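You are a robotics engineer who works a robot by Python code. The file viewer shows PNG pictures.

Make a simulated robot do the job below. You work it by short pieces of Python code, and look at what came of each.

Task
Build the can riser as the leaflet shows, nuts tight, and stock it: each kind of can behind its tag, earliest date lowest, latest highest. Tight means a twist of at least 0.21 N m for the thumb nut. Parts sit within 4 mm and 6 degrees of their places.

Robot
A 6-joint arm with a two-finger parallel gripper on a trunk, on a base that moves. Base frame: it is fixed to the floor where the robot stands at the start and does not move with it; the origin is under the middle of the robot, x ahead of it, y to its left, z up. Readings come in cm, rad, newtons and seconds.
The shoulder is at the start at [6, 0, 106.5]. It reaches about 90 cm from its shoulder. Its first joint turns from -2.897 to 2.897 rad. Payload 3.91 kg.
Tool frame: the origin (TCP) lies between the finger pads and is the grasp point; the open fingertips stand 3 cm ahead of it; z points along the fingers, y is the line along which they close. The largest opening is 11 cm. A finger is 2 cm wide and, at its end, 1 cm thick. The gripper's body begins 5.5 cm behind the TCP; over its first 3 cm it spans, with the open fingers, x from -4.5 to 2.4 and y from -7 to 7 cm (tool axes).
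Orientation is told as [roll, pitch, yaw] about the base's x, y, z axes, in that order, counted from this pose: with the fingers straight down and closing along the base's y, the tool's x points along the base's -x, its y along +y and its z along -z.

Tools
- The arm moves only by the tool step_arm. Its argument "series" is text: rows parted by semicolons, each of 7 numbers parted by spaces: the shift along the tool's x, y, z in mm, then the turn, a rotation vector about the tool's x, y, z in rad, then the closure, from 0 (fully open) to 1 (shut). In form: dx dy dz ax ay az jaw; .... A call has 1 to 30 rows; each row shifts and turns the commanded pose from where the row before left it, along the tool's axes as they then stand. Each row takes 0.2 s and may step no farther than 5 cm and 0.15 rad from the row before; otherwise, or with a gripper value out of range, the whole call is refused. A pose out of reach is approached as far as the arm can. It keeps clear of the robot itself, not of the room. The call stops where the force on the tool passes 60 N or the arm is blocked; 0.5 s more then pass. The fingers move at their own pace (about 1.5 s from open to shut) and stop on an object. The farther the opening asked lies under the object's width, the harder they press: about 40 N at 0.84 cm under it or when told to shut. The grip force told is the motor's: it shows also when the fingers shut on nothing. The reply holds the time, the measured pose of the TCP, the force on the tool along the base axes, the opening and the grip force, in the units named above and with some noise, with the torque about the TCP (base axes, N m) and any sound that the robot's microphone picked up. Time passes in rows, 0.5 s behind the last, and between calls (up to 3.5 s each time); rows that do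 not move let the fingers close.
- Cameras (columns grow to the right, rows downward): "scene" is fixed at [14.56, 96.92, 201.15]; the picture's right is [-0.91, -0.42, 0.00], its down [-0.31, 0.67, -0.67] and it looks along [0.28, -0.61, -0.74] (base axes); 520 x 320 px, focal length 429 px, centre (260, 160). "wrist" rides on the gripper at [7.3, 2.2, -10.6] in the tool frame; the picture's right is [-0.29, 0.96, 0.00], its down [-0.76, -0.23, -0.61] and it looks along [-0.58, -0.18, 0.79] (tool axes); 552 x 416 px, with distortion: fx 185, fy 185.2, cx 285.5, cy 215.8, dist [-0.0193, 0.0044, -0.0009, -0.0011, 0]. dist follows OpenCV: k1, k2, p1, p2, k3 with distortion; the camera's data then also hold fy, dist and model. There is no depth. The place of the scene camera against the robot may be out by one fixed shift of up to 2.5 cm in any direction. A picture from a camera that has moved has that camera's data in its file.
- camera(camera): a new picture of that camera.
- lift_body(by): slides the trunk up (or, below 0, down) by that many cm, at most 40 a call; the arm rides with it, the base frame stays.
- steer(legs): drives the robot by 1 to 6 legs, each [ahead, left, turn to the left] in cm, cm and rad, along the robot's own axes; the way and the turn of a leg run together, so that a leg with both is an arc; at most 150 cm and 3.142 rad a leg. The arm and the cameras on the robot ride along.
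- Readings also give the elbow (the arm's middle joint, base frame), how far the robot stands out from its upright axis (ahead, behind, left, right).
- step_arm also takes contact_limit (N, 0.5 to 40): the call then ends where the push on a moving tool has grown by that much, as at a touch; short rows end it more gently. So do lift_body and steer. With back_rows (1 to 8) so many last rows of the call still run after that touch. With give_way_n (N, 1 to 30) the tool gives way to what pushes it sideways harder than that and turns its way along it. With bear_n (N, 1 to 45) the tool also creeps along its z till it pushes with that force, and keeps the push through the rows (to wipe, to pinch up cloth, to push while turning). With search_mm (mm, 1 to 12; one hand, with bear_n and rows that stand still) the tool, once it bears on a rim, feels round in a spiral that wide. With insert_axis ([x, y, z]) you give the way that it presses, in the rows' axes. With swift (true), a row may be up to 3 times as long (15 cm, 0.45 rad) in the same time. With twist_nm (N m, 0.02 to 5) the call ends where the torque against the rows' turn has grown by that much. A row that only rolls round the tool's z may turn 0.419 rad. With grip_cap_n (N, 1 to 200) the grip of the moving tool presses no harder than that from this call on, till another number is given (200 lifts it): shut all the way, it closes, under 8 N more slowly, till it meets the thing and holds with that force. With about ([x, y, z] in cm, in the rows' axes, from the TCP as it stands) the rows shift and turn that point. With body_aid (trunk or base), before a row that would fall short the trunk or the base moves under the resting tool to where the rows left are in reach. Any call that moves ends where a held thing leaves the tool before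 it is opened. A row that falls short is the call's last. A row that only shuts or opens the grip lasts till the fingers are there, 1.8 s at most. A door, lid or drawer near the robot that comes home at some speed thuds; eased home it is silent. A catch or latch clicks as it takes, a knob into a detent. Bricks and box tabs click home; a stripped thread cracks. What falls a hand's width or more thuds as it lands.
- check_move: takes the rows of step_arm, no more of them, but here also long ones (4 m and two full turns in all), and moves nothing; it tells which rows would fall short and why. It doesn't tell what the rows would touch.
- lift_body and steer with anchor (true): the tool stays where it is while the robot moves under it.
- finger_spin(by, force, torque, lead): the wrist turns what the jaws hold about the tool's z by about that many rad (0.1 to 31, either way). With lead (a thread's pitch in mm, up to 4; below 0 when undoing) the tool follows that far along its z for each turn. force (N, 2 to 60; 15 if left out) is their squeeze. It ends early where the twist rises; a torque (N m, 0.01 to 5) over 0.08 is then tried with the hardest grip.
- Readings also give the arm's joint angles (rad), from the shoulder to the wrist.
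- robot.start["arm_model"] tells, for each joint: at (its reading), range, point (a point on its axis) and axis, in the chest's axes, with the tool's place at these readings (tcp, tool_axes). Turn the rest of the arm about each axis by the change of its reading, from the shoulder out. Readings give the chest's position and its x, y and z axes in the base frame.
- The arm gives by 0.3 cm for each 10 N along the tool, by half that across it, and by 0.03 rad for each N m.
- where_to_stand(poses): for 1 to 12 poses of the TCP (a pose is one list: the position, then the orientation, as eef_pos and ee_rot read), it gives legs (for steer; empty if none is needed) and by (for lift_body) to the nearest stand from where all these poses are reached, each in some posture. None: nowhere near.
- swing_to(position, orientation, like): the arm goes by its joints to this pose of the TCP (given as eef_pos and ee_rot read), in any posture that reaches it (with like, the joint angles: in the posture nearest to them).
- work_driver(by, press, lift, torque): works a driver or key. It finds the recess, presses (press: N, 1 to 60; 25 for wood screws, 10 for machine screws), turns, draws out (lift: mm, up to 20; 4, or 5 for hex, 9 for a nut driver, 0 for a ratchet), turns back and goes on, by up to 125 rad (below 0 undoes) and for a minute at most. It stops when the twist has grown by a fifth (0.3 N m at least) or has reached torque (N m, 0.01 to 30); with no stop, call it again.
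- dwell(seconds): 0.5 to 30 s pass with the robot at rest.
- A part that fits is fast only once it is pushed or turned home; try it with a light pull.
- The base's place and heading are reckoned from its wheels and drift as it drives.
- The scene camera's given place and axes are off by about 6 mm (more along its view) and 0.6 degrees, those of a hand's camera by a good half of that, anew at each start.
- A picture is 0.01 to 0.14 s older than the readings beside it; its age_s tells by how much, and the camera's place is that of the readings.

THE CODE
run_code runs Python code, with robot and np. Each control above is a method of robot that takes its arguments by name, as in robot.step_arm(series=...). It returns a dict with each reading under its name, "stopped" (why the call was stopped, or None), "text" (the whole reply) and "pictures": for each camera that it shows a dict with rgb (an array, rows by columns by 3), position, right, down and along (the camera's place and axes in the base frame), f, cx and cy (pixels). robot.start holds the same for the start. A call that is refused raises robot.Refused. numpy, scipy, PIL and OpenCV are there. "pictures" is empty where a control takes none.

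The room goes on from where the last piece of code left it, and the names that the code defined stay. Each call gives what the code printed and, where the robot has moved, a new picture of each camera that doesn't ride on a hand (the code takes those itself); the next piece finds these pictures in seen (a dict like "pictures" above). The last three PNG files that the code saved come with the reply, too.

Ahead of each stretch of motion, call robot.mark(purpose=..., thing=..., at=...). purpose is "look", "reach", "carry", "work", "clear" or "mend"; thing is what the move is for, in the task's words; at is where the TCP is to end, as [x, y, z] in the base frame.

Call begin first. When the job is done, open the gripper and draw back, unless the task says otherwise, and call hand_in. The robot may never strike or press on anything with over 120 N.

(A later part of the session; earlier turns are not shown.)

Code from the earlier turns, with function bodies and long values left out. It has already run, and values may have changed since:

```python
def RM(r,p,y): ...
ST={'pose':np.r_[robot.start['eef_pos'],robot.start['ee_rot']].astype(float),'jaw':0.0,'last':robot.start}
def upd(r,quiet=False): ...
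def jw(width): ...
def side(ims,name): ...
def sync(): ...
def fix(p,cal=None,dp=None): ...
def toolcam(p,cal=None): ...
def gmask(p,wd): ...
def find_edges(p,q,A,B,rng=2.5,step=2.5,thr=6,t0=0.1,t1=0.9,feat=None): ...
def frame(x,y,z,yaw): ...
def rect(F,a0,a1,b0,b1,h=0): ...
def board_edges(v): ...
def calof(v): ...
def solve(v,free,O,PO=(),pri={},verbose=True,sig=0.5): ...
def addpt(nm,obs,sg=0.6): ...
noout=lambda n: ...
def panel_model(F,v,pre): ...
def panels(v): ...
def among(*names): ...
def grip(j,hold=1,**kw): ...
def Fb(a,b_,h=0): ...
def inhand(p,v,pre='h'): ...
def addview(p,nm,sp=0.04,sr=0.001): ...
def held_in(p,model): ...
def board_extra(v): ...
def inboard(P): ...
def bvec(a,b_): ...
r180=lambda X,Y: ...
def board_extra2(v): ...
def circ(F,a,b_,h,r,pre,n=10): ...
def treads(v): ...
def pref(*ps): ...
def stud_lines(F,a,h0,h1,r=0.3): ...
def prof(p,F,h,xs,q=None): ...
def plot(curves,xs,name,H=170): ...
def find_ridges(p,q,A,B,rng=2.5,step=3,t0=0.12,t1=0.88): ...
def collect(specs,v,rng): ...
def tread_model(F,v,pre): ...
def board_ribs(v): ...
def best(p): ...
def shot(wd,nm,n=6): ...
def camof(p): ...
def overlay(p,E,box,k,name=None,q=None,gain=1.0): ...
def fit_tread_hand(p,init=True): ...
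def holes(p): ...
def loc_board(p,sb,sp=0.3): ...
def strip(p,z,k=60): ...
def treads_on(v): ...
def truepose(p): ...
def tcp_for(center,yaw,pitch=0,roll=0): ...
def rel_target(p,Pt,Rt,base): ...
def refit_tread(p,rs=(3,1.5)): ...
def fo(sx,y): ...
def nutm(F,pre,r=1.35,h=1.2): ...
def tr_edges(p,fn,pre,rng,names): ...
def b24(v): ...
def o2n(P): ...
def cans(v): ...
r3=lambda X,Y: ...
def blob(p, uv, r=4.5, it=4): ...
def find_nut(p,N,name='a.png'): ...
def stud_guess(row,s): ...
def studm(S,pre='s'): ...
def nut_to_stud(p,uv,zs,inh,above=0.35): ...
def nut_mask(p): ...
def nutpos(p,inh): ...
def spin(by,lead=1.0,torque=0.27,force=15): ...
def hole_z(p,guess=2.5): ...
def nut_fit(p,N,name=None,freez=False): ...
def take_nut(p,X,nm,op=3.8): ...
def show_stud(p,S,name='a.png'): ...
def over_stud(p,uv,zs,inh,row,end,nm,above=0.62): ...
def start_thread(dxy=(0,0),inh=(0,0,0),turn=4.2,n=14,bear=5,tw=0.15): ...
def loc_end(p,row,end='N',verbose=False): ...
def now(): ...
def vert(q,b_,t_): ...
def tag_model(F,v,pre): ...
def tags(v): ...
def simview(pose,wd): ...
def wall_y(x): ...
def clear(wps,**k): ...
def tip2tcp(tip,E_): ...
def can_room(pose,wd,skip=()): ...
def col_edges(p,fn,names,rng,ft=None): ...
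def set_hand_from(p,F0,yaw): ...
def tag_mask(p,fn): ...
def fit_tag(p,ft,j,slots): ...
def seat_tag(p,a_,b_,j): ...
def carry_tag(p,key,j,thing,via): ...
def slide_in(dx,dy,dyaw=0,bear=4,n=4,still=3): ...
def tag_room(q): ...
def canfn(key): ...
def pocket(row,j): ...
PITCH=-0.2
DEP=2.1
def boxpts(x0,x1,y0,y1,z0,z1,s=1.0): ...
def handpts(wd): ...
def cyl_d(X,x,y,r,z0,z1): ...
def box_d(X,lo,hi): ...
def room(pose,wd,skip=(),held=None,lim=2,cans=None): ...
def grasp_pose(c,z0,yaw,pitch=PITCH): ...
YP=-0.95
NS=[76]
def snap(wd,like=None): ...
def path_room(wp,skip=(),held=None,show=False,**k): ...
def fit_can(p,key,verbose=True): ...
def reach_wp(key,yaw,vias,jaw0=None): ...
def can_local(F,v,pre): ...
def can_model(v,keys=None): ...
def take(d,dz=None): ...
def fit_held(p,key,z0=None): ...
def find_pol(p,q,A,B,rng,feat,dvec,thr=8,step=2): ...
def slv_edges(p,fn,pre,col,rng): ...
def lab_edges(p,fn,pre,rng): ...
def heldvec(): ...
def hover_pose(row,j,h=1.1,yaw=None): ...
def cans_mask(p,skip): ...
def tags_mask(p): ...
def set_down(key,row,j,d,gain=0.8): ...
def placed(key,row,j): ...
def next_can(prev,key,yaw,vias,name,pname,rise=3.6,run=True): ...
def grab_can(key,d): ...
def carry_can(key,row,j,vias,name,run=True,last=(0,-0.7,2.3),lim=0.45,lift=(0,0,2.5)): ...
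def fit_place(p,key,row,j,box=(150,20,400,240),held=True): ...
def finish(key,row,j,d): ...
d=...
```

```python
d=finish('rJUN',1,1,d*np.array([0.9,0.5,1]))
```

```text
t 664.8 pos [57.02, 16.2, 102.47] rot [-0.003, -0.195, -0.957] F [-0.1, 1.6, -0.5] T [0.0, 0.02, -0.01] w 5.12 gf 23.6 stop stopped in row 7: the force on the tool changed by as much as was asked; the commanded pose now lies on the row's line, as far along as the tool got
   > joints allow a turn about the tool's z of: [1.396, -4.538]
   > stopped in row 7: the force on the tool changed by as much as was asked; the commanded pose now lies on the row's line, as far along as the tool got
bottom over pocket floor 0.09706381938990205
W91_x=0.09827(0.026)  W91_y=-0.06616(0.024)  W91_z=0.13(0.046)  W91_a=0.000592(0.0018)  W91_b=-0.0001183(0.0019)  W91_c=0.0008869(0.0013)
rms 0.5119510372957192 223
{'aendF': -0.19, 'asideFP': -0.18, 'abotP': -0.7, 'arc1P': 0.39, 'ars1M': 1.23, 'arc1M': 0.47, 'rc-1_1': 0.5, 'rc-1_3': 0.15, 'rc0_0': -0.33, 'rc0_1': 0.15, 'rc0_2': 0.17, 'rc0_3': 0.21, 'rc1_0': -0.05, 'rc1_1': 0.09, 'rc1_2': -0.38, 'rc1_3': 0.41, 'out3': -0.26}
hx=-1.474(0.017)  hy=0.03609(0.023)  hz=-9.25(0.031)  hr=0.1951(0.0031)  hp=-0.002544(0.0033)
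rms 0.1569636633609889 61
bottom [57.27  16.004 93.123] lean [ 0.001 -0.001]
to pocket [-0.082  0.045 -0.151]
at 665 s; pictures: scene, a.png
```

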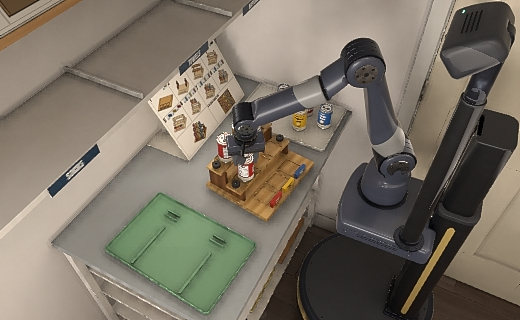

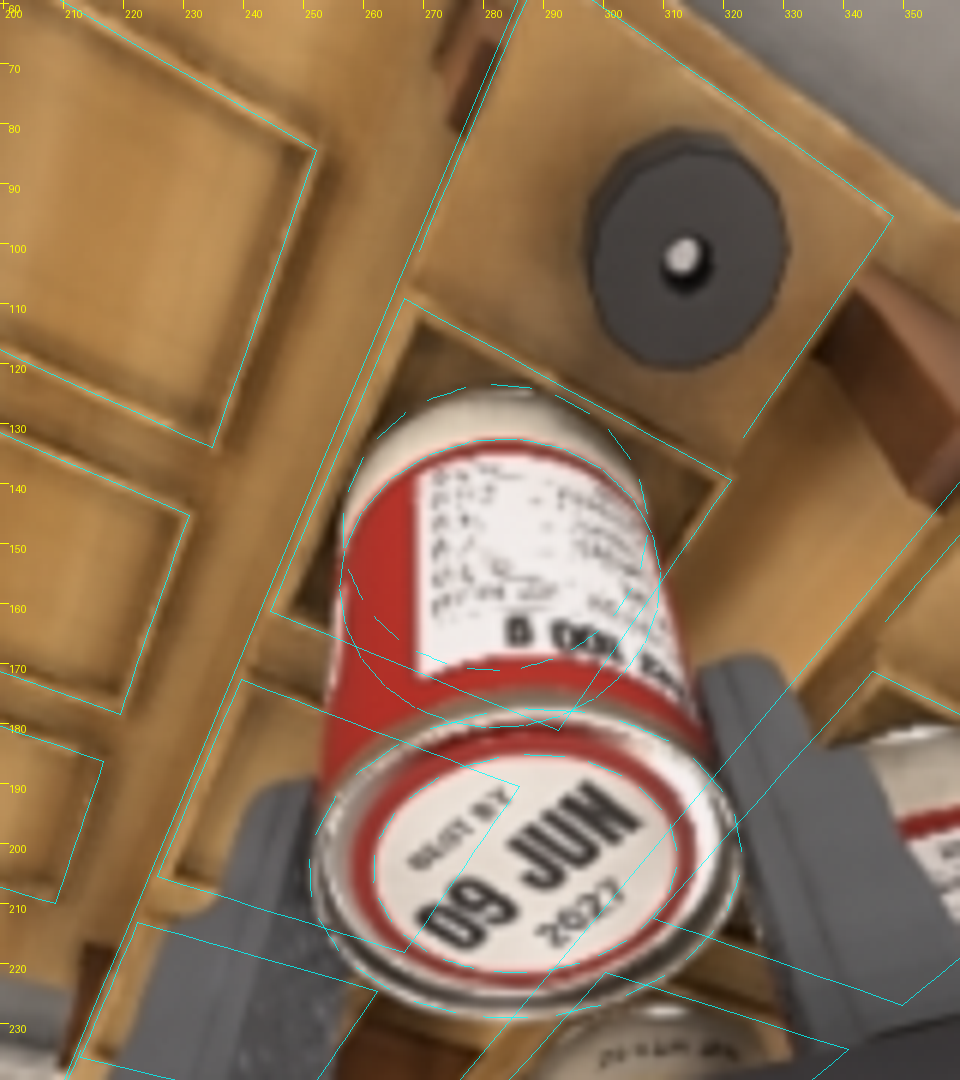

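```python
placed('rJUN',1,1)
d=next_can('rJUN','yMAY',YP,[(53.5,11,106.5,0,PITCH,YP),(51.3,-8,103.5,0,PITCH,YP)],'yellow can, 03 MAY','red can, 09 JUN',rise=4.0)
```

```text
{'rJUN': (0.71, 0), 'rNOV': (1.48, 2), 'tread2': (1.96, 0), 'yMAY': (0.73, 15)}
18 every row is in reach
t 665.6 pos [57.0, 16.2, 102.46] rot [-0.003, -0.195, -0.955] F [-0.2, 0.6, 0.0] T [0.0, 0.01, -0.01] w 6.75 gf 0.1 stop None
   > mean force: [-0.09, 0.04, 0.1]
   > joints allow a turn about the tool's z of: [1.396, -4.538]
t 670.1 pos [52.09, -19.91, 95.95] rot [-0.002, -0.198, -0.947] F [0.3, -0.6, -0.1] T [0.02, -0.01, 0.0] w 6.75 gf 0.1 stop None
   > joints allow a turn about the tool's z of: [2.269, -3.491]
[ 52.033 -19.858  95.833  -0.003  -0.196  -0.948] [ 52.025 -19.735  95.761   0.     -0.2    -0.95 ]
yMAYx=52.15(0.011)  yMAYy=-19.98(0.011)
rms 0.3504798138538638 37
can at pad, tool axes [0.221 0.023 1.978]
at 670 s; pictures: scene, a.png
```

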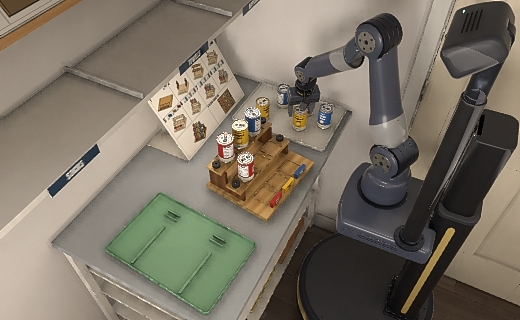

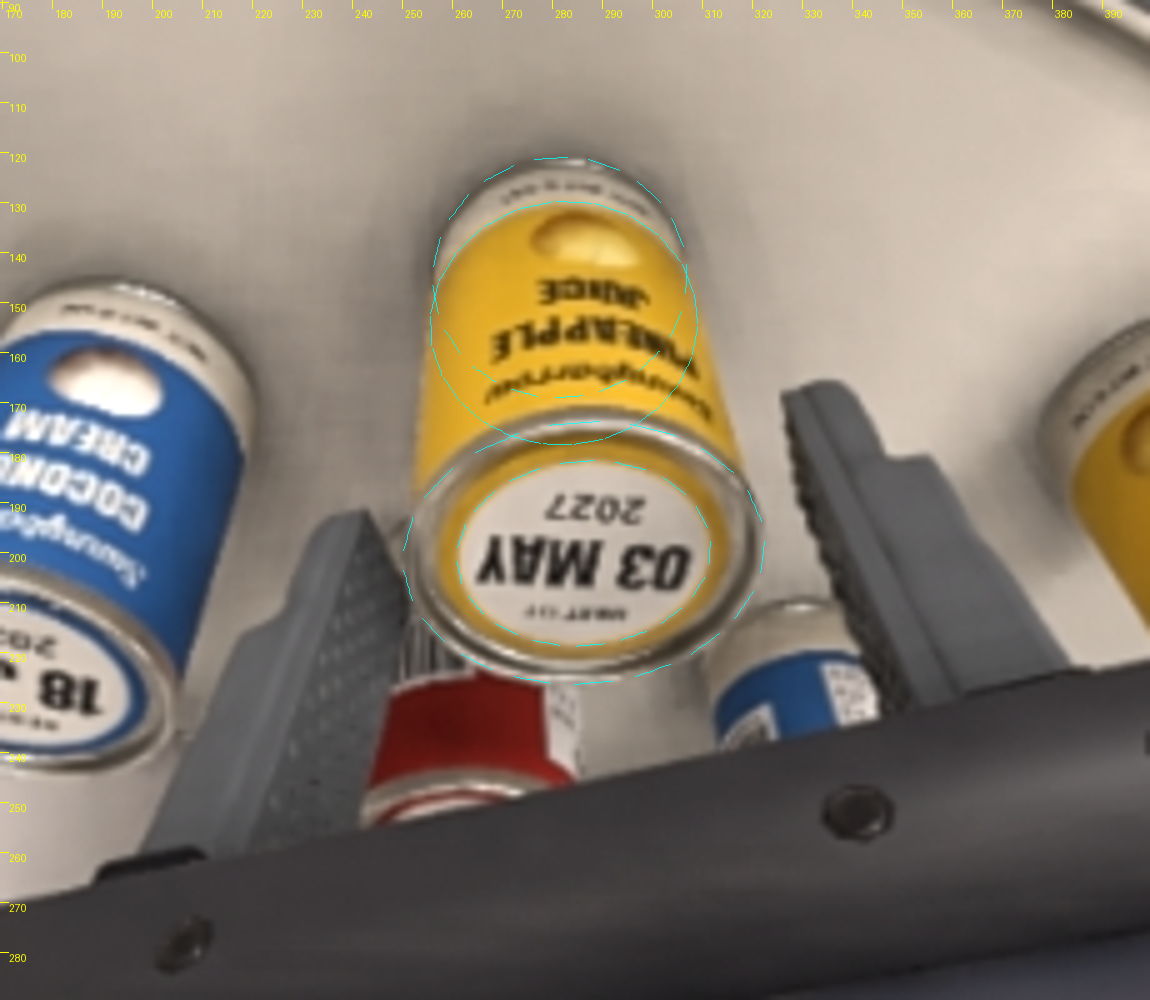

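```python
def take(d):
    s=np.array([d[0],d[1],d[2]-(3-DEP/2)]);ser='0 0 0 0 0 0 1'
    if abs(s[0])>0.4 or abs(s[1])>0.2 or abs(s[2])>0.3:
        ser='%.2f %.2f %.2f 0 0 0 %.3f; '%(*(s*10),jw(6.2))+ser;ST['pose'][:3]+=RM(*ST['pose'][3:])@s
    r=upd(robot.step_arm(series=ser,grip_cap_n=25));ST['jaw']=1.0;return r
grab_can('yMAY',d)
d=carry_can('yMAY',1,0,[(51.3,-14.5,104.5),(51.3,-6,107.3),(52.8,3,106.8)],'yellow can, 03 MAY',last=(-0.6,-0.7,2.3))
```

```text
t 671.3 pos [52.13, -19.96, 95.91] rot [-0.004, -0.196, -0.945] F [0.2, 0.2, -0.9] T [0.0, -0.01, -0.02] w 5.17 gf 23.2 stop None
   > mean force: [-0.01, -0.34, 0.18]
   > joints allow a turn about the tool's z of: [2.269, -3.491]
in hand [-1.723  0.    -9.433] [ 0.193 -0.004  1.571]
hx=-1.629(0.016)  hy=0.009375(0.021)  hz=-9.448(0.032)  hr=0.1945(0.0031)  hp=-0.0005252(0.0032)
rms 0.18557210415263112 62
bottom [ 52.201 -20.063  86.303] lean [0.003 0.001]
{'yAUG': (1.64, 14), 'tread1': (0.5, 14), 'tread2': (1.85, 14), 'rJUN': (1.86, 14)}
15 every row is in reach
t 674.8 pos [55.94, 8.95, 103.71] rot [-0.005, -0.195, -0.944] F [0.7, -0.5, -1.7] T [0.03, 0.03, 0.02] w 5.17 gf 22.6 stop None
   > joints allow a turn about the tool's z of: [1.571, -4.363]
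W94_x=0.07719(0.031)  W94_y=0.02183(0.035)  W94_z=0.115(0.038)  W94_a=-0.002931(0.0029)  W94_b=-0.0003199(0.0019)  W94_c=0.004148(0.0016)
rms 0.427260078237446 210
{'abotP': -0.36, 'arc-1P': 0.48, 'arc0P': -0.07, 'arc1P': 0.25, 'arc0M': 0.51, 'arc1M': 0.26, 'rc-1_0': -0.37, 'rc-1_1': 0.23, 'rc-1_2': 0.17, 'rc-1_3': 0.23, 'rc0_0': 0.04, 'rc0_1': 0.26, 'rc0_2': -0.34, 'rc0_3': 0.09, 'rc1_0': 0.6, 'rc1_1': 0.33, 'rc1_3': 0.22, 'out3': -0.02}
hx=-1.633(0.017)  hy=-0.001405(0.022)  hz=-9.457(0.032)  hr=0.1957(0.0031)  hp=0.0004291(0.0033)
rms 0.29117325254465565 62
bottom [56.017  8.783 94.169] lean [0.005 0.004]
to pocket [-0.097 -0.023 -1.198]
at 675 s; pictures: scene, b.png, a.png
```

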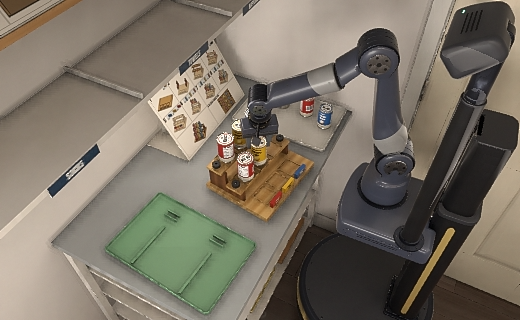

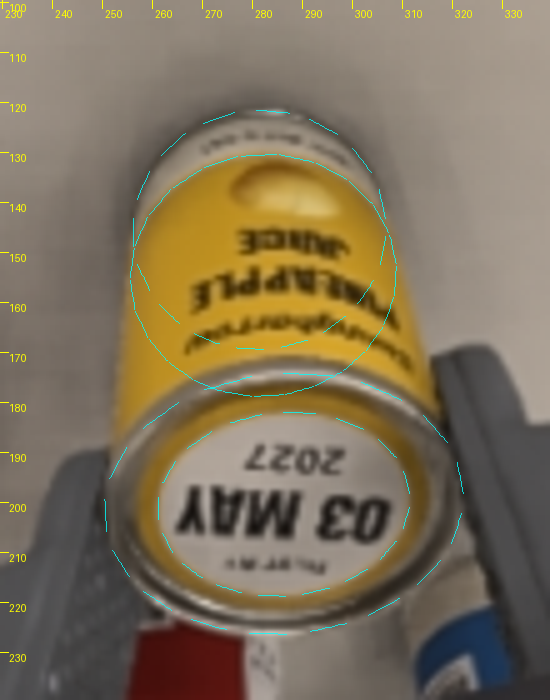

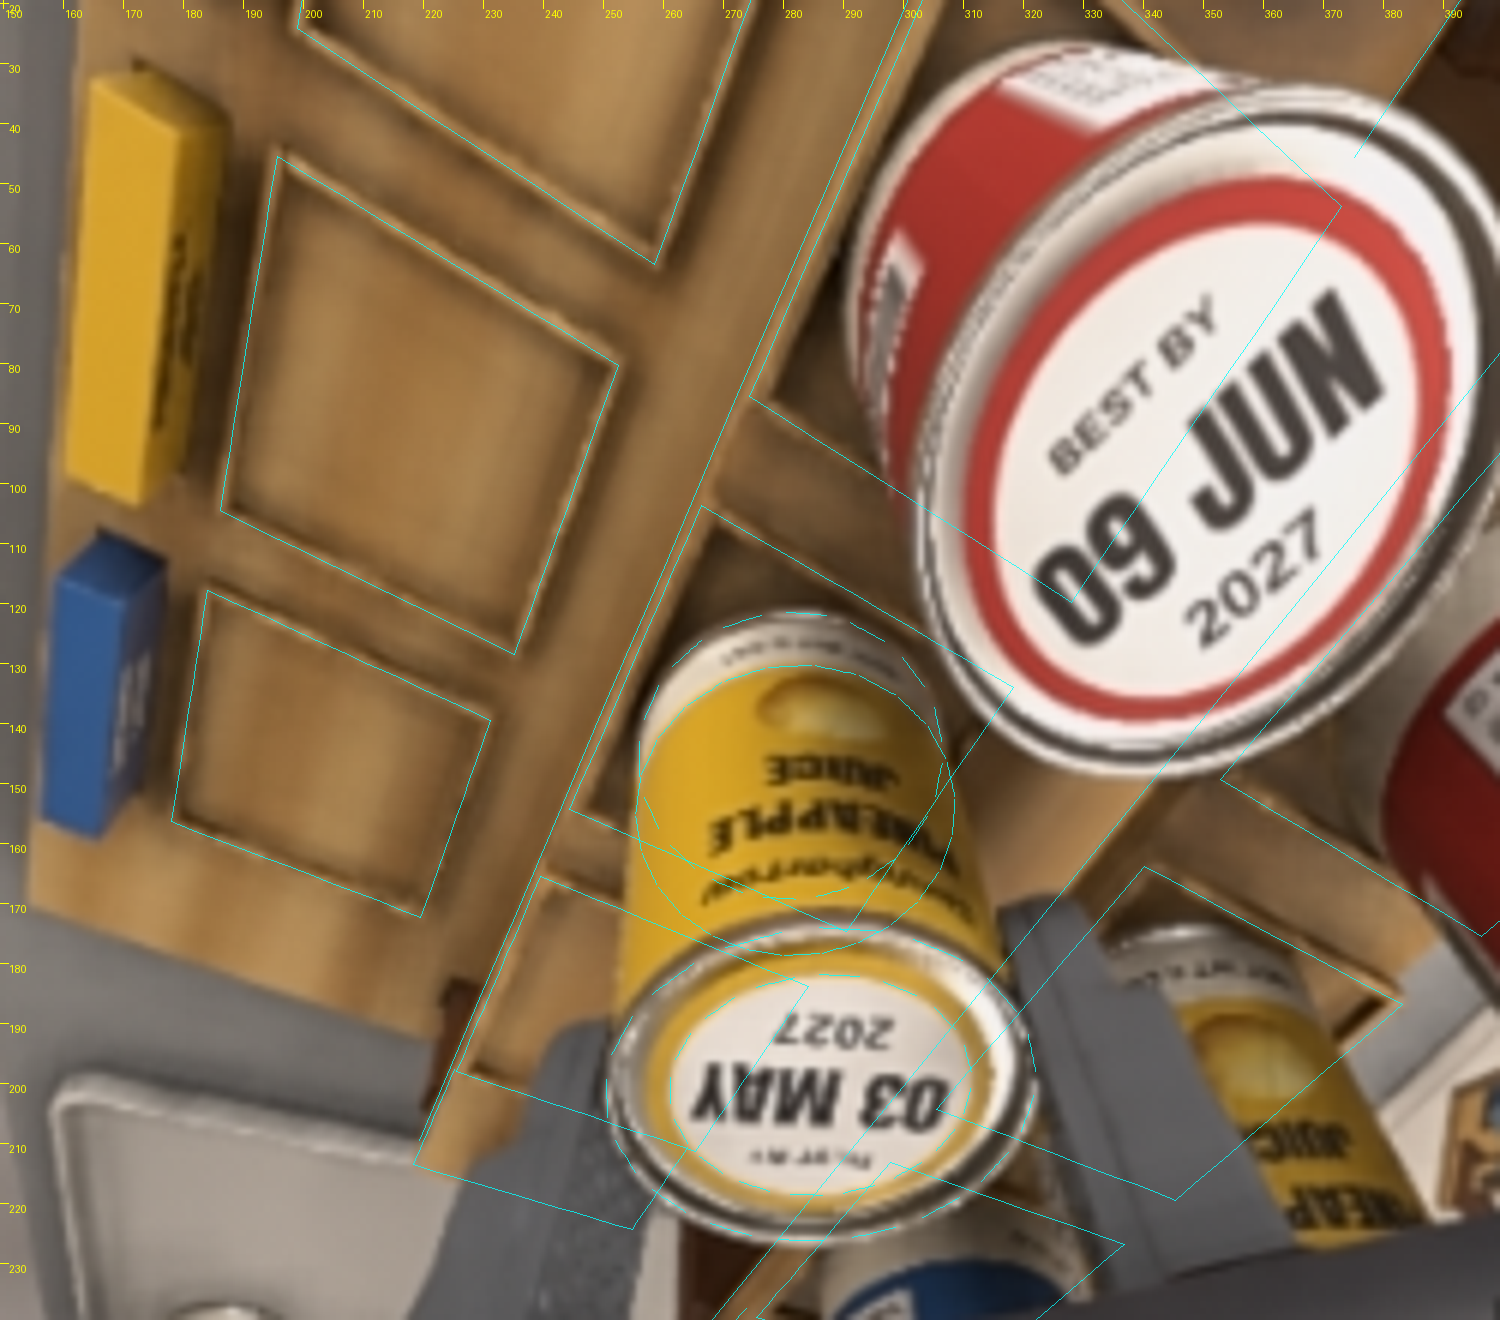

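```python
d=finish('yMAY',1,0,d)
```

```text
t 676.6 pos [55.72, 8.86, 102.7] rot [-0.004, -0.195, -0.944] F [0.2, 0.4, -1.1] T [0.0, 0.0, 0.01] w 5.17 gf 23.0 stop stopped in row 7: the force on the tool changed by as much as was asked; the commanded pose now lies on the row's line, as far along as the tool got
   > joints allow a turn about the tool's z of: [1.571, -4.363]
   > stopped in row 7: the force on the tool changed by as much as was asked; the commanded pose now lies on the row's line, as far along as the tool got
bottom over pocket floor 0.08900271280110417
W95_x=0.05879(0.041)  W95_y=0.02928(0.022)  W95_z=0.1187(0.039)  W95_a=-0.0003252(0.0017)  W95_b=-0.002051(0.0028)  W95_c=0.004529(0.0015)
rms 0.4300170810093736 210
{'abotP': -0.45, 'arc-1P': 0.55, 'arc0P': -0.14, 'arc1P': 0.26, 'ars0M': 1.35, 'arc1M': 0.28, 'rc-1_0': -0.33, 'rc-1_1': 0.26, 'rc-1_2': 0.17, 'rc-1_3': 0.32, 'rc0_0': -0.01, 'rc0_1': 0.17, 'rc0_2': -0.27, 'rc0_3': 0.22, 'rc1_0': 0.53, 'rc1_1': 0.32, 'rc1_3': 0.22, 'out3': -0.36}
hx=-1.629(0.017)  hy=-0.003877(0.023)  hz=-9.462(0.031)  hr=0.1956(0.0031)  hp=0.0006591(0.0033)
rms 0.2840691747831669 62
bottom [55.879  8.735 93.059] lean [0.002 0.002]
to pocket [ 0.041  0.026 -0.088]
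at 677 s; pictures: scene, a.png
```

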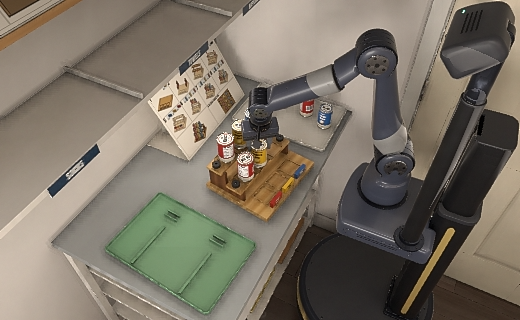

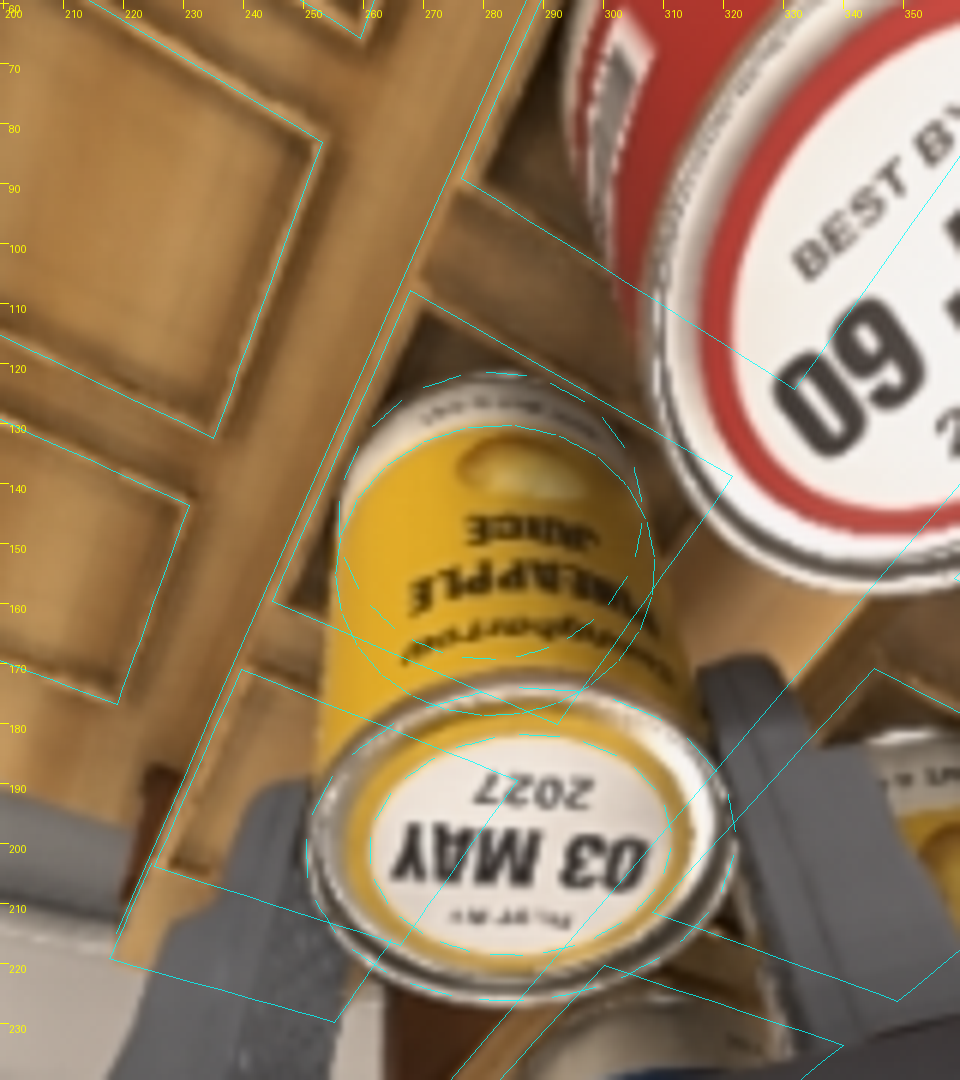

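```python
placed('yMAY',1,0)
d=next_can('yMAY','bJUL',YP,[(52.3,3.8,106.6,0,PITCH,YP),(45.3,-18.5,102.3,0,PITCH,YP)],'blue can, 18 JUL','yellow can, 03 MAY',rise=4.0)
```

```text
{'rJUN': (1.48, 0), 'yMAY': (0.64, 0), 'yAUG': (1.44, 2), 'bJUL': (0.73, 14)}
17 every row is in reach
t 677.3 pos [55.7, 8.82, 102.7] rot [-0.005, -0.195, -0.944] F [-0.3, 0.4, 0.1] T [0.0, -0.03, 0.02] w 6.76 gf 0.0 stop None
   > mean force: [-0.28, 0.16, -0.05]
   > joints allow a turn about the tool's z of: [1.571, -4.363]
t 680.9 pos [43.77, -24.99, 95.79] rot [0.004, -0.197, -0.947] F [-1.0, 0.2, 0.1] T [-0.01, 0.01, 0.0] w 6.76 gf 0.1 stop None
   > joints allow a turn about the tool's z of: [2.618, -3.316]
[ 43.729 -24.867  95.726   0.004  -0.195  -0.947] [ 43.725 -24.835  95.761   0.     -0.2    -0.95 ]
bJULx=43.86(0.01)  bJULy=-24.99(0.011)
rms 0.1695155906688099 37
can at pad, tool axes [0.193 0.024 1.874]
at 681 s; pictures: scene, a.png
```

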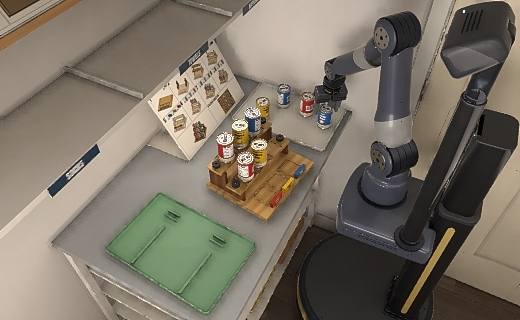

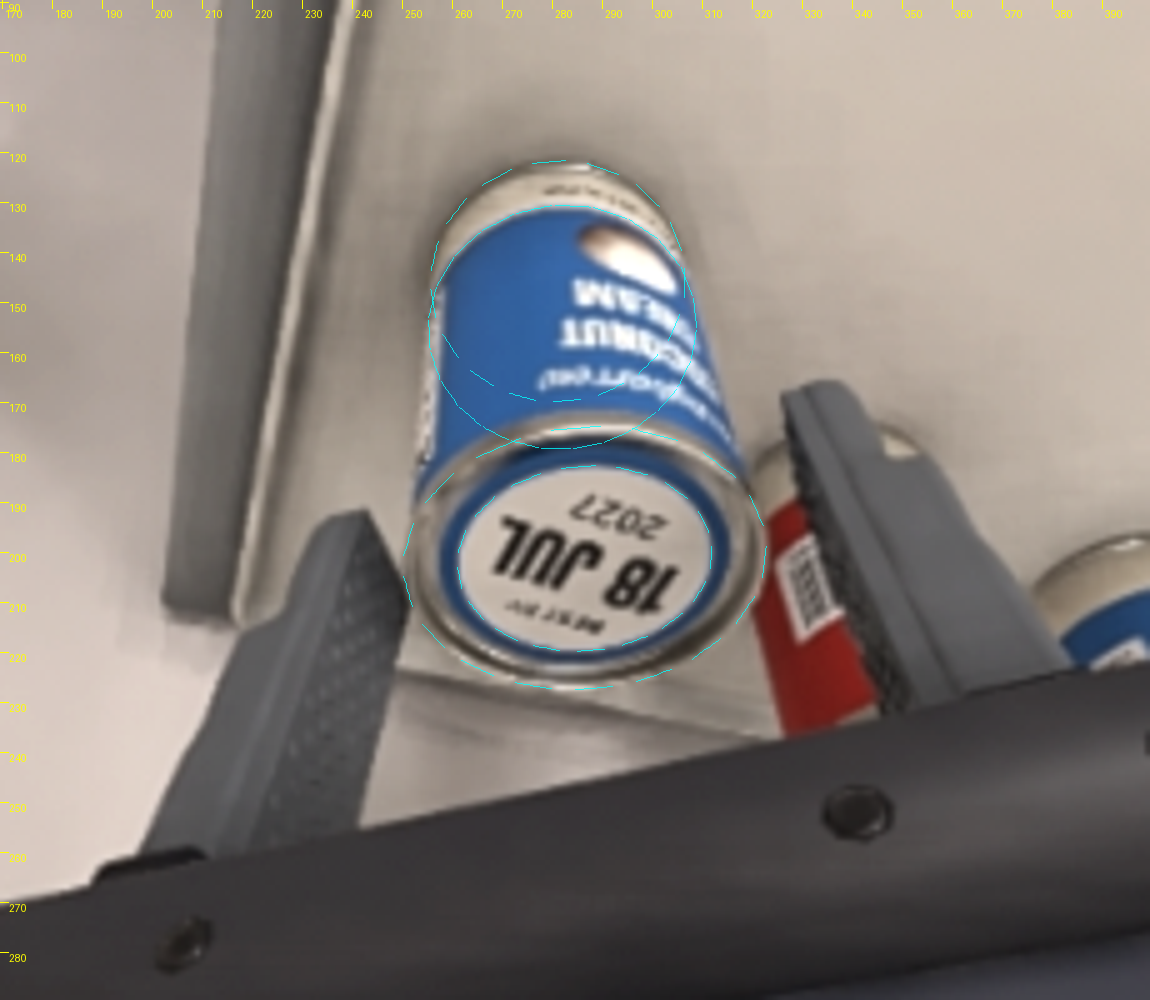

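```python
grab_can('bJUL',d)
d=carry_can('bJUL',1,-1,[(45,-18,103.5),(49.5,-5,107.2)],'blue can, 18 JUL',last=(-0.7,-0.4,2.6))
```

```text
t 682.2 pos [43.74, -24.98, 95.89] rot [0.002, -0.205, -0.947] F [0.1, -0.7, -0.9] T [0.02, 0.04, -0.03] w 5.18 gf 23.4 stop None
   > mean force: [0.09, 0.04, -0.02]
   > joints allow a turn about the tool's z of: [2.618, -3.316]
in hand [-1.74   0.    -9.267] [0.202 0.004 1.571]
hx=-1.633(0.017)  hy=-0.04028(0.021)  hz=-9.266(0.031)  hr=0.1939(0.0031)  hp=0.007154(0.0032)
rms 0.2158068028834768 62
bottom [ 43.86  -25.116  86.321] lean [-0.002  0.009]
{'nut1': (1.0, 12), 'bOCT': (1.61, 14), 'tread1': (0.5, 14), 'yMAY': (1.83, 14), 'tread2': (1.85, 14)}
15 every row is in reach
t 685.5 pos [54.44, 1.51, 103.65] rot [0.011, -0.192, -0.951] F [-0.7, 0.1, -0.8] T [0.0, 0.0, 0.0] w 5.18 gf 23.0 stop None
   > joints allow a turn about the tool's z of: [1.745, -4.189]
W98_x=0.1579(0.044)  W98_y=0.05483(0.036)  W98_z=0.1415(0.038)  W98_a=-0.002315(0.0029)  W98_b=-0.002056(0.0027)  W98_c=0.007831(0.0019)
rms 0.45046197295790646 178
{'abotP': -0.45, 'arc-1P': -0.26, 'arc0P': -0.05, 'ars-1M': -0.01, 'arc0M': 0.47, 'arc1M': 0.23, 'rc-1_0': -0.08, 'rc-1_1': 0.18, 'rc-1_2': -0.16, 'rc-1_3': 0.23, 'rc0_0': 0.4, 'rc0_1': 0.28, 'rc0_3': 0.05, 'out3': -0.29}
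hx=-1.635(0.017)  hy=-0.04584(0.022)  hz=-9.266(0.031)  hr=0.1942(0.0031)  hp=0.007785(0.0032)
rms 0.18758783779504512 61
bottom [54.722  1.559 94.255] lean [-0.001 -0.004]
to pocket [-0.07  -0.088 -1.283]
at 686 s; pictures: scene, b.png, a.png
```

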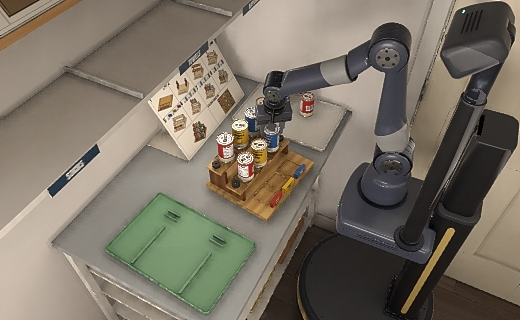

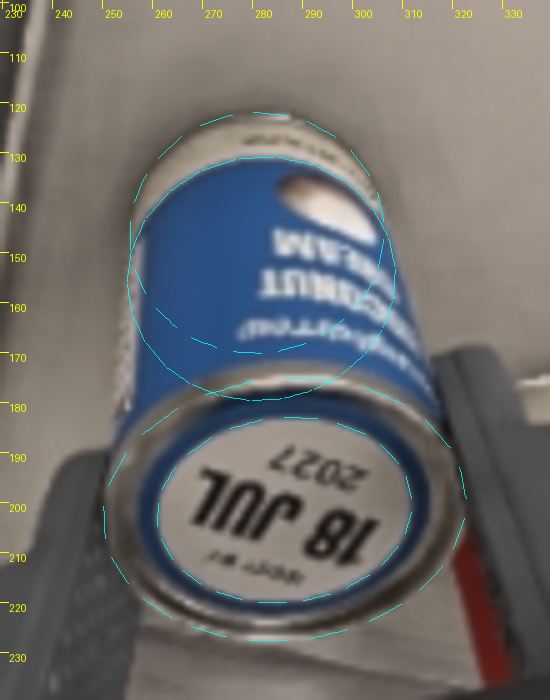

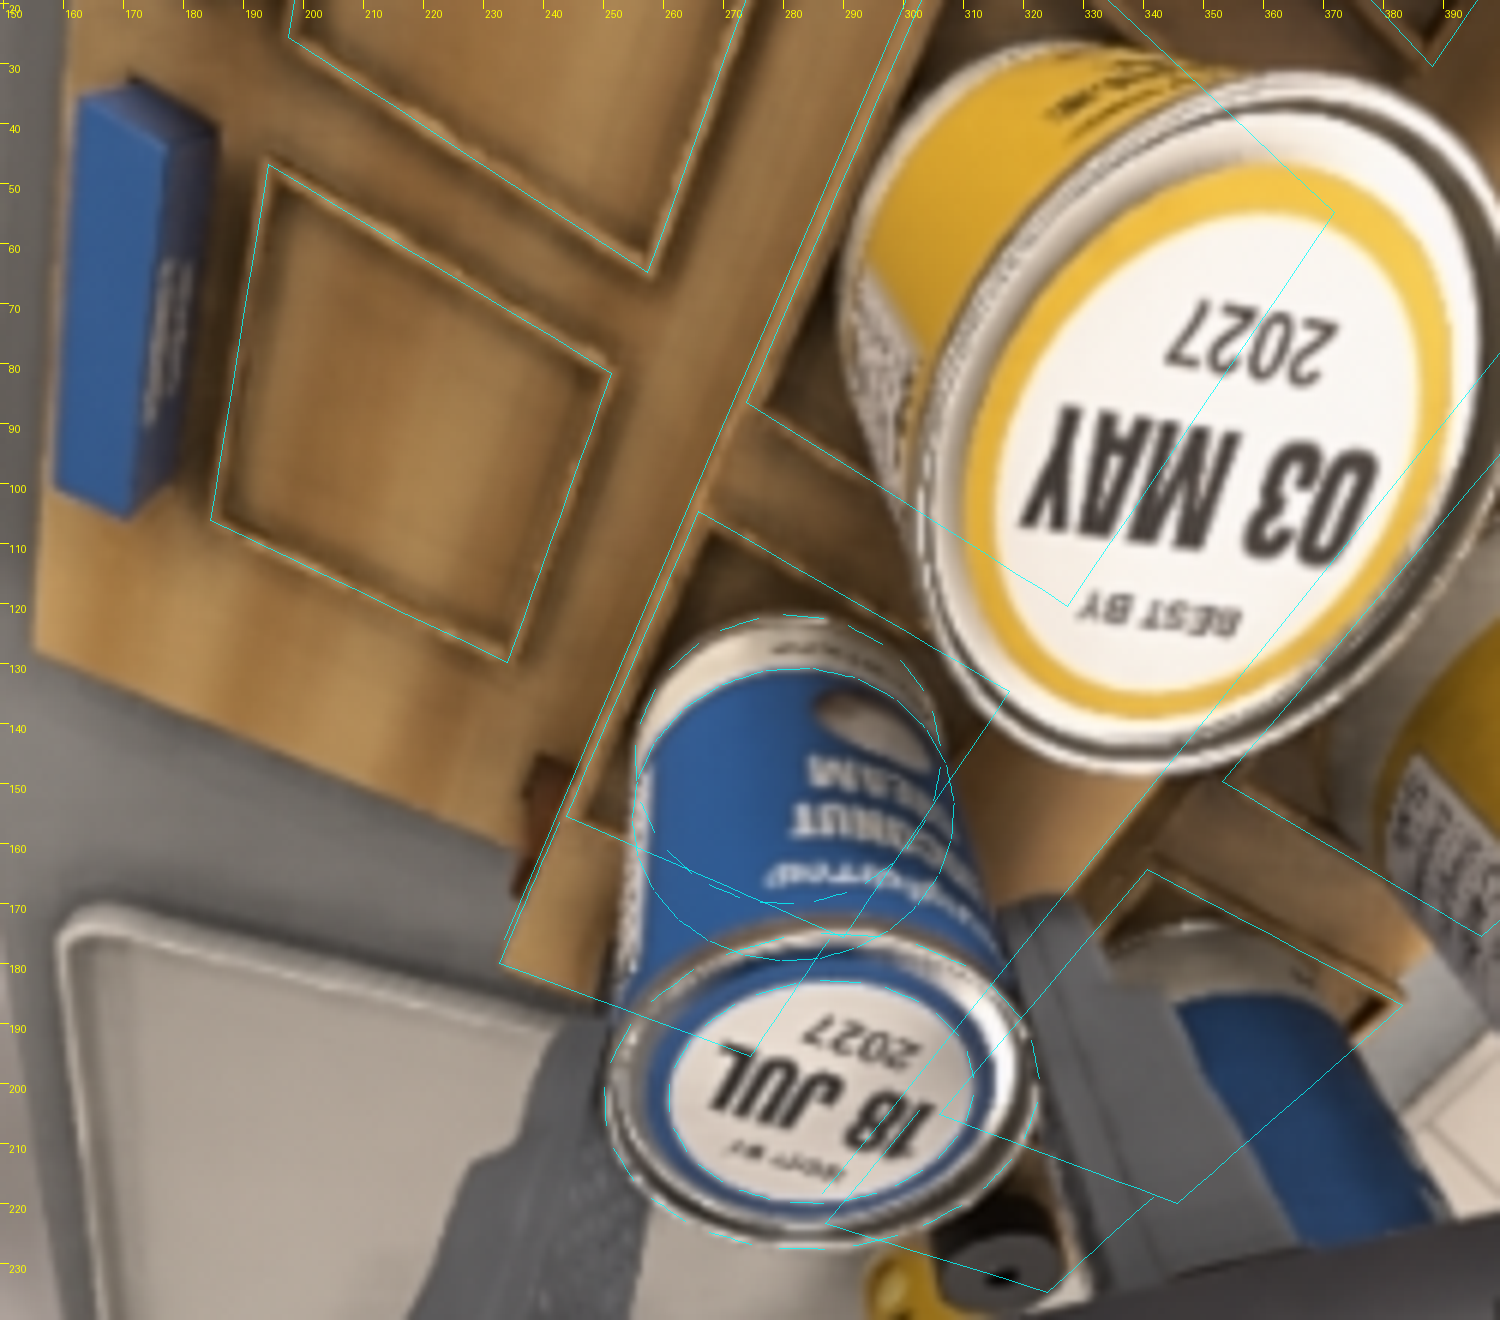

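```python
d=finish('bJUL',1,-1,d)
```

```text
t 687.3 pos [54.4, 1.56, 102.5] rot [0.011, -0.192, -0.951] F [0.6, -0.2, -1.1] T [0.01, -0.01, 0.0] w 5.18 gf 23.5 stop stopped in row 6: the force on the tool changed by as much as was asked; the commanded pose now lies on the row's line, as far along as the tool got
   > joints allow a turn about the tool's z of: [1.745, -4.189]
   > stopped in row 6: the force on the tool changed by as much as was asked; the commanded pose now lies on the row's line, as far along as the tool got
bottom over pocket floor 0.10946236690152489
W99_x=0.1755(0.03)  W99_y=-0.006781(0.03)  W99_z=0.2305(0.031)  W99_a=-0.002154(0.0027)  W99_b=-0.0005916(0.0019)  W99_c=0.00782(0.0018)
rms 0.48002449439871653 173
{'abotP': -0.42, 'arc-1P': -0.06, 'arc0P': 0.02, 'ars-1M': 0.16, 'arc-1M': 0.67, 'arc0M': 0.48, 'ars1M': 0.27, 'arc1M': 0.07, 'rc-1_0': -0.1, 'rc-1_1': 0.11, 'rc-1_2': -0.24, 'rc-1_3': 0.17, 'rc0_0': 0.46, 'rc0_1': 0.3, 'rc0_3': 0.11, 'out3': -0.08}
hx=-1.632(0.017)  hy=-0.04498(0.022)  hz=-9.269(0.031)  hr=0.194(0.0031)  hp=0.007683(0.0032)
rms 0.19133843869476816 61
bottom [54.704  1.517 93.168] lean [-0.001 -0.005]
to pocket [-0.052 -0.046 -0.197]
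at 687 s; pictures: scene, a.png
```

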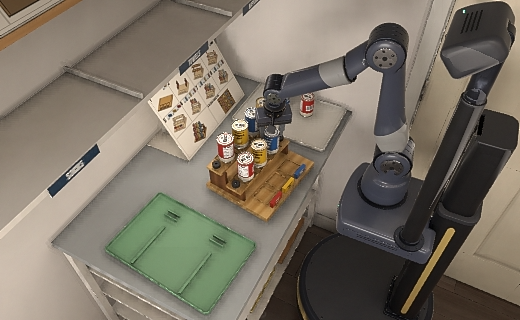

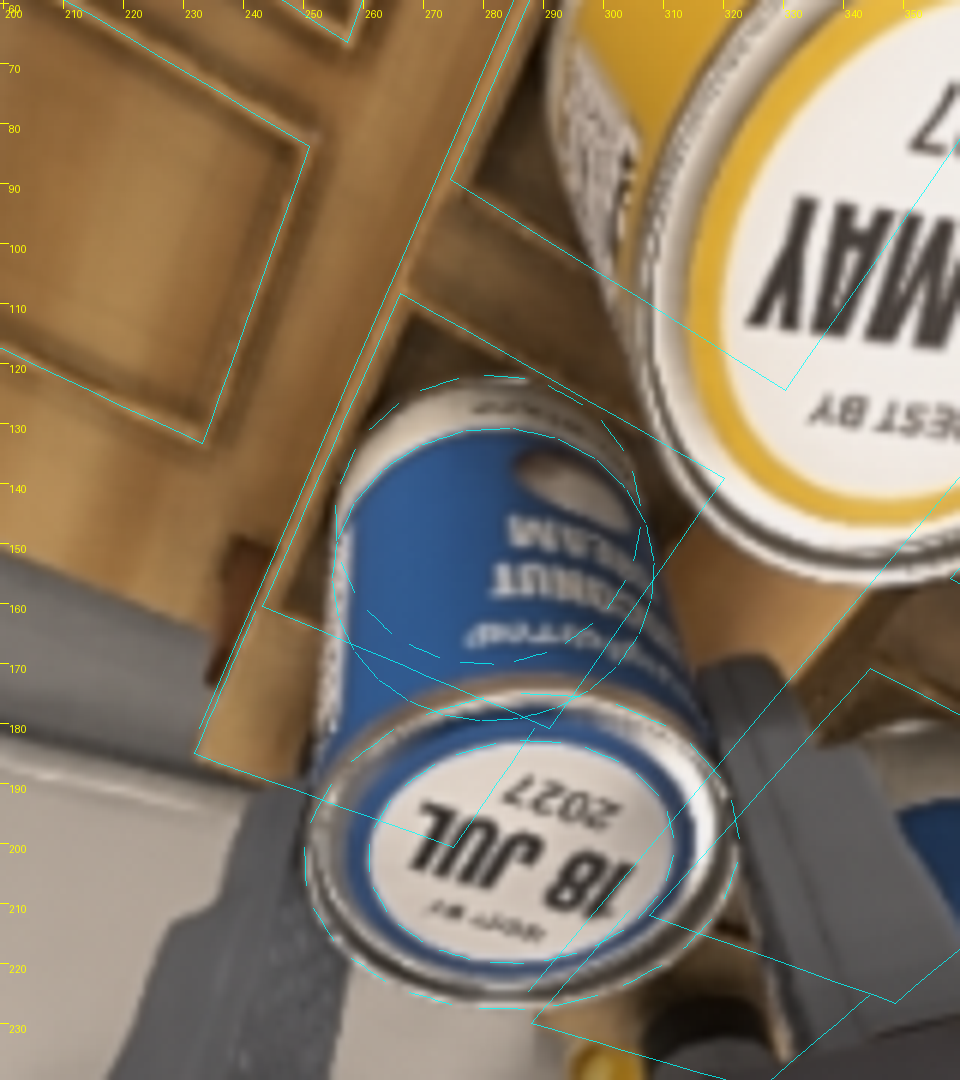

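```python
placed('bJUL',1,-1)
d=next_can('bJUL','rFEB',YP,[(52.5,-4,106.3,0,PITCH,YP),(52.2,-22,102,0,PITCH,YP)],'red can, 14 FEB','blue can, 18 JUL',rise=4.0)
```

```text
{'yMAY': (1.46, 0), 'bJUL': (0.62, 0), 'bOCT': (1.26, 3), 'rFEB': (0.73, 13)}
16 every row is in reach
t 687.8 pos [54.49, 1.38, 102.54] rot [0.011, -0.192, -0.951] F [-0.2, 0.0, 0.0] T [-0.02, 0.02, -0.03] w 6.74 gf 0.1 stop None
   > mean force: [0.02, -0.57, -0.54]
   > joints allow a turn about the tool's z of: [1.745, -4.189]
t 691.3 pos [52.59, -28.56, 96.05] rot [0.0, -0.205, -0.95] F [0.0, 0.3, -0.1] T [0.0, 0.01, -0.03] w 6.74 gf 0.1 stop None
   > joints allow a turn about the tool's z of: [2.618, -3.316]
[ 52.505 -28.478  95.966  -0.002  -0.202  -0.948] [ 52.425 -28.385  95.761   0.     -0.2    -0.95 ]
rFEBx=52.54(0.011)  rFEBy=-28.65(0.011)
rms 0.25035480178917924 37
can at pad, tool axes [ 0.267 -0.068  2.106]
at 691 s; pictures: scene, a.png
```

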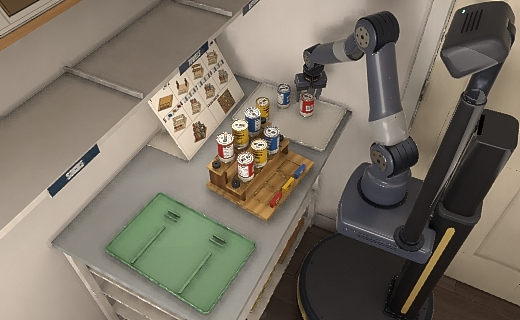

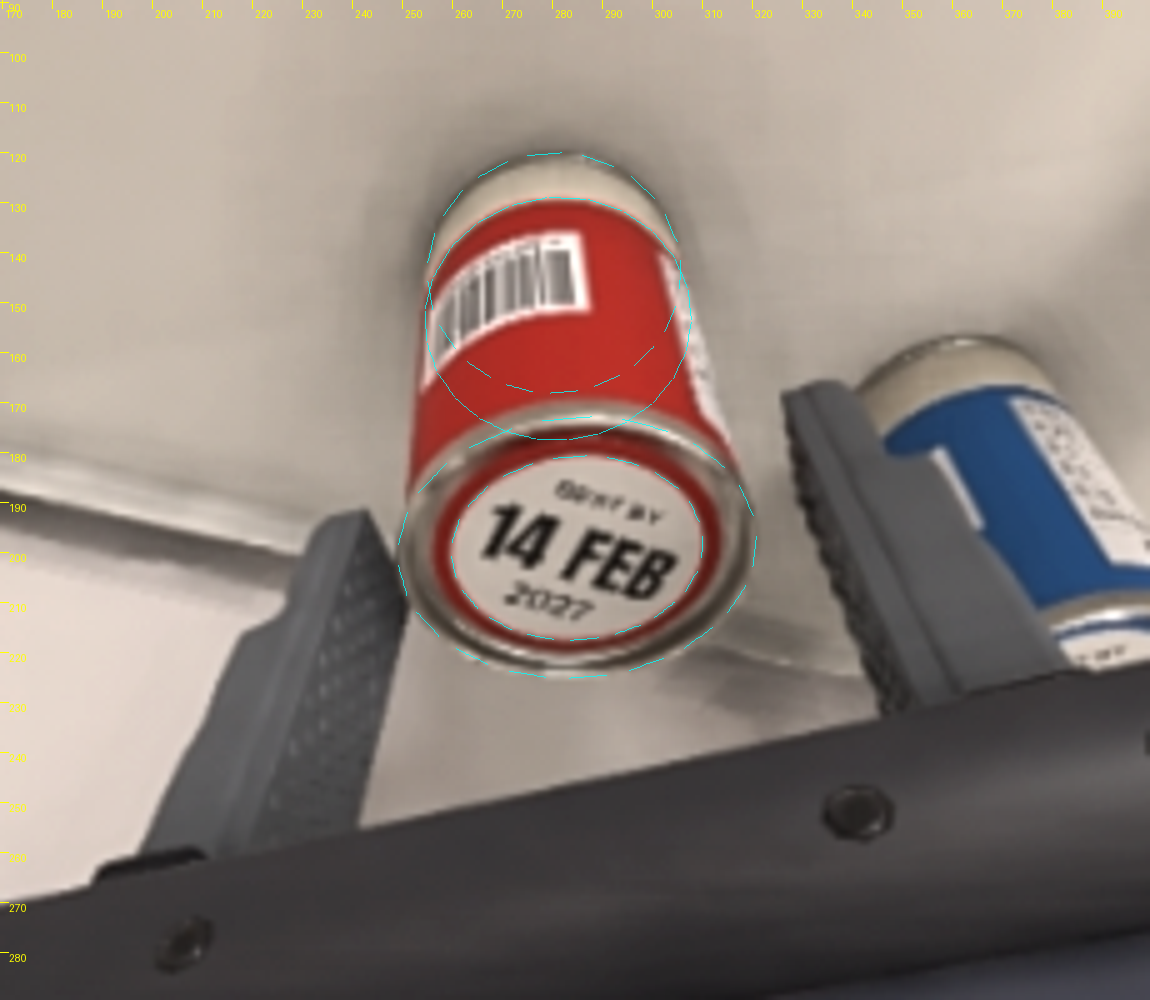

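```python
grab_can('rFEB',d)
d=carry_can('rFEB',0,1,[(49.5,-21,101.3),(44.5,-6,102.7),(46.5,10,102.5)],'red can, 14 FEB',last=(-0.4,-0.8,2.9))
```

```text
t 692.5 pos [52.6, -28.56, 96.06] rot [0.0, -0.205, -0.95] F [-0.2, -0.8, 0.9] T [-0.05, -0.01, 0.0] w 5.18 gf 22.1 stop None
   > mean force: [-0.13, -0.48, 0.39]
   > joints allow a turn about the tool's z of: [2.618, -3.316]
in hand [-1.786 -0.    -9.51 ] [ 0.202 -0.002  1.571]
hx=-1.808(0.016)  hy=-0.001852(0.023)  hz=-9.481(0.032)  hr=0.1967(0.0031)  hp=0.002118(0.0033)
rms 0.1791958972112541 61
bottom [ 52.571 -28.594  86.323] lean [0.001 0.007]
{'rJUN': (1.51, 17), 'tags': (1.04, 17), 'tread1': (1.89, 19)}
20 every row is in reach
t 697.4 pos [49.81, 17.02, 98.75] rot [-0.002, -0.205, -0.948] F [-0.2, 0.0, -1.5] T [-0.02, 0.02, 0.02] w 5.18 gf 22.1 stop None
   > joints allow a turn about the tool's z of: [1.222, -4.538]
W102_x=0.05001(0.026)  W102_y=-0.1654(0.027)  W102_z=-0.04563(0.055)  W102_a=0.0003173(0.002)  W102_b=-0.0003549(0.002)  W102_c=0.001531(0.0017)
rms 0.2347110346553338 132
{'rc0_2': 0.24, 'rc0_3': 0.25, 'rc1_1': 0.07, 'rc1_2': -0.18, 'rc1_3': 0.1, 'out2': 0.07, 'out3': -0.25}
hx=-1.808(0.016)  hy=-0.002178(0.023)  hz=-9.475(0.031)  hr=0.1965(0.003)  hp=0.002219(0.0033)
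rms 0.14385858842272412 61
bottom [49.87  16.852 88.931] lean [0.    0.006]
to pocket [-0.156  0.438 -0.937]
at 697 s; pictures: scene, b.png, a.png
```

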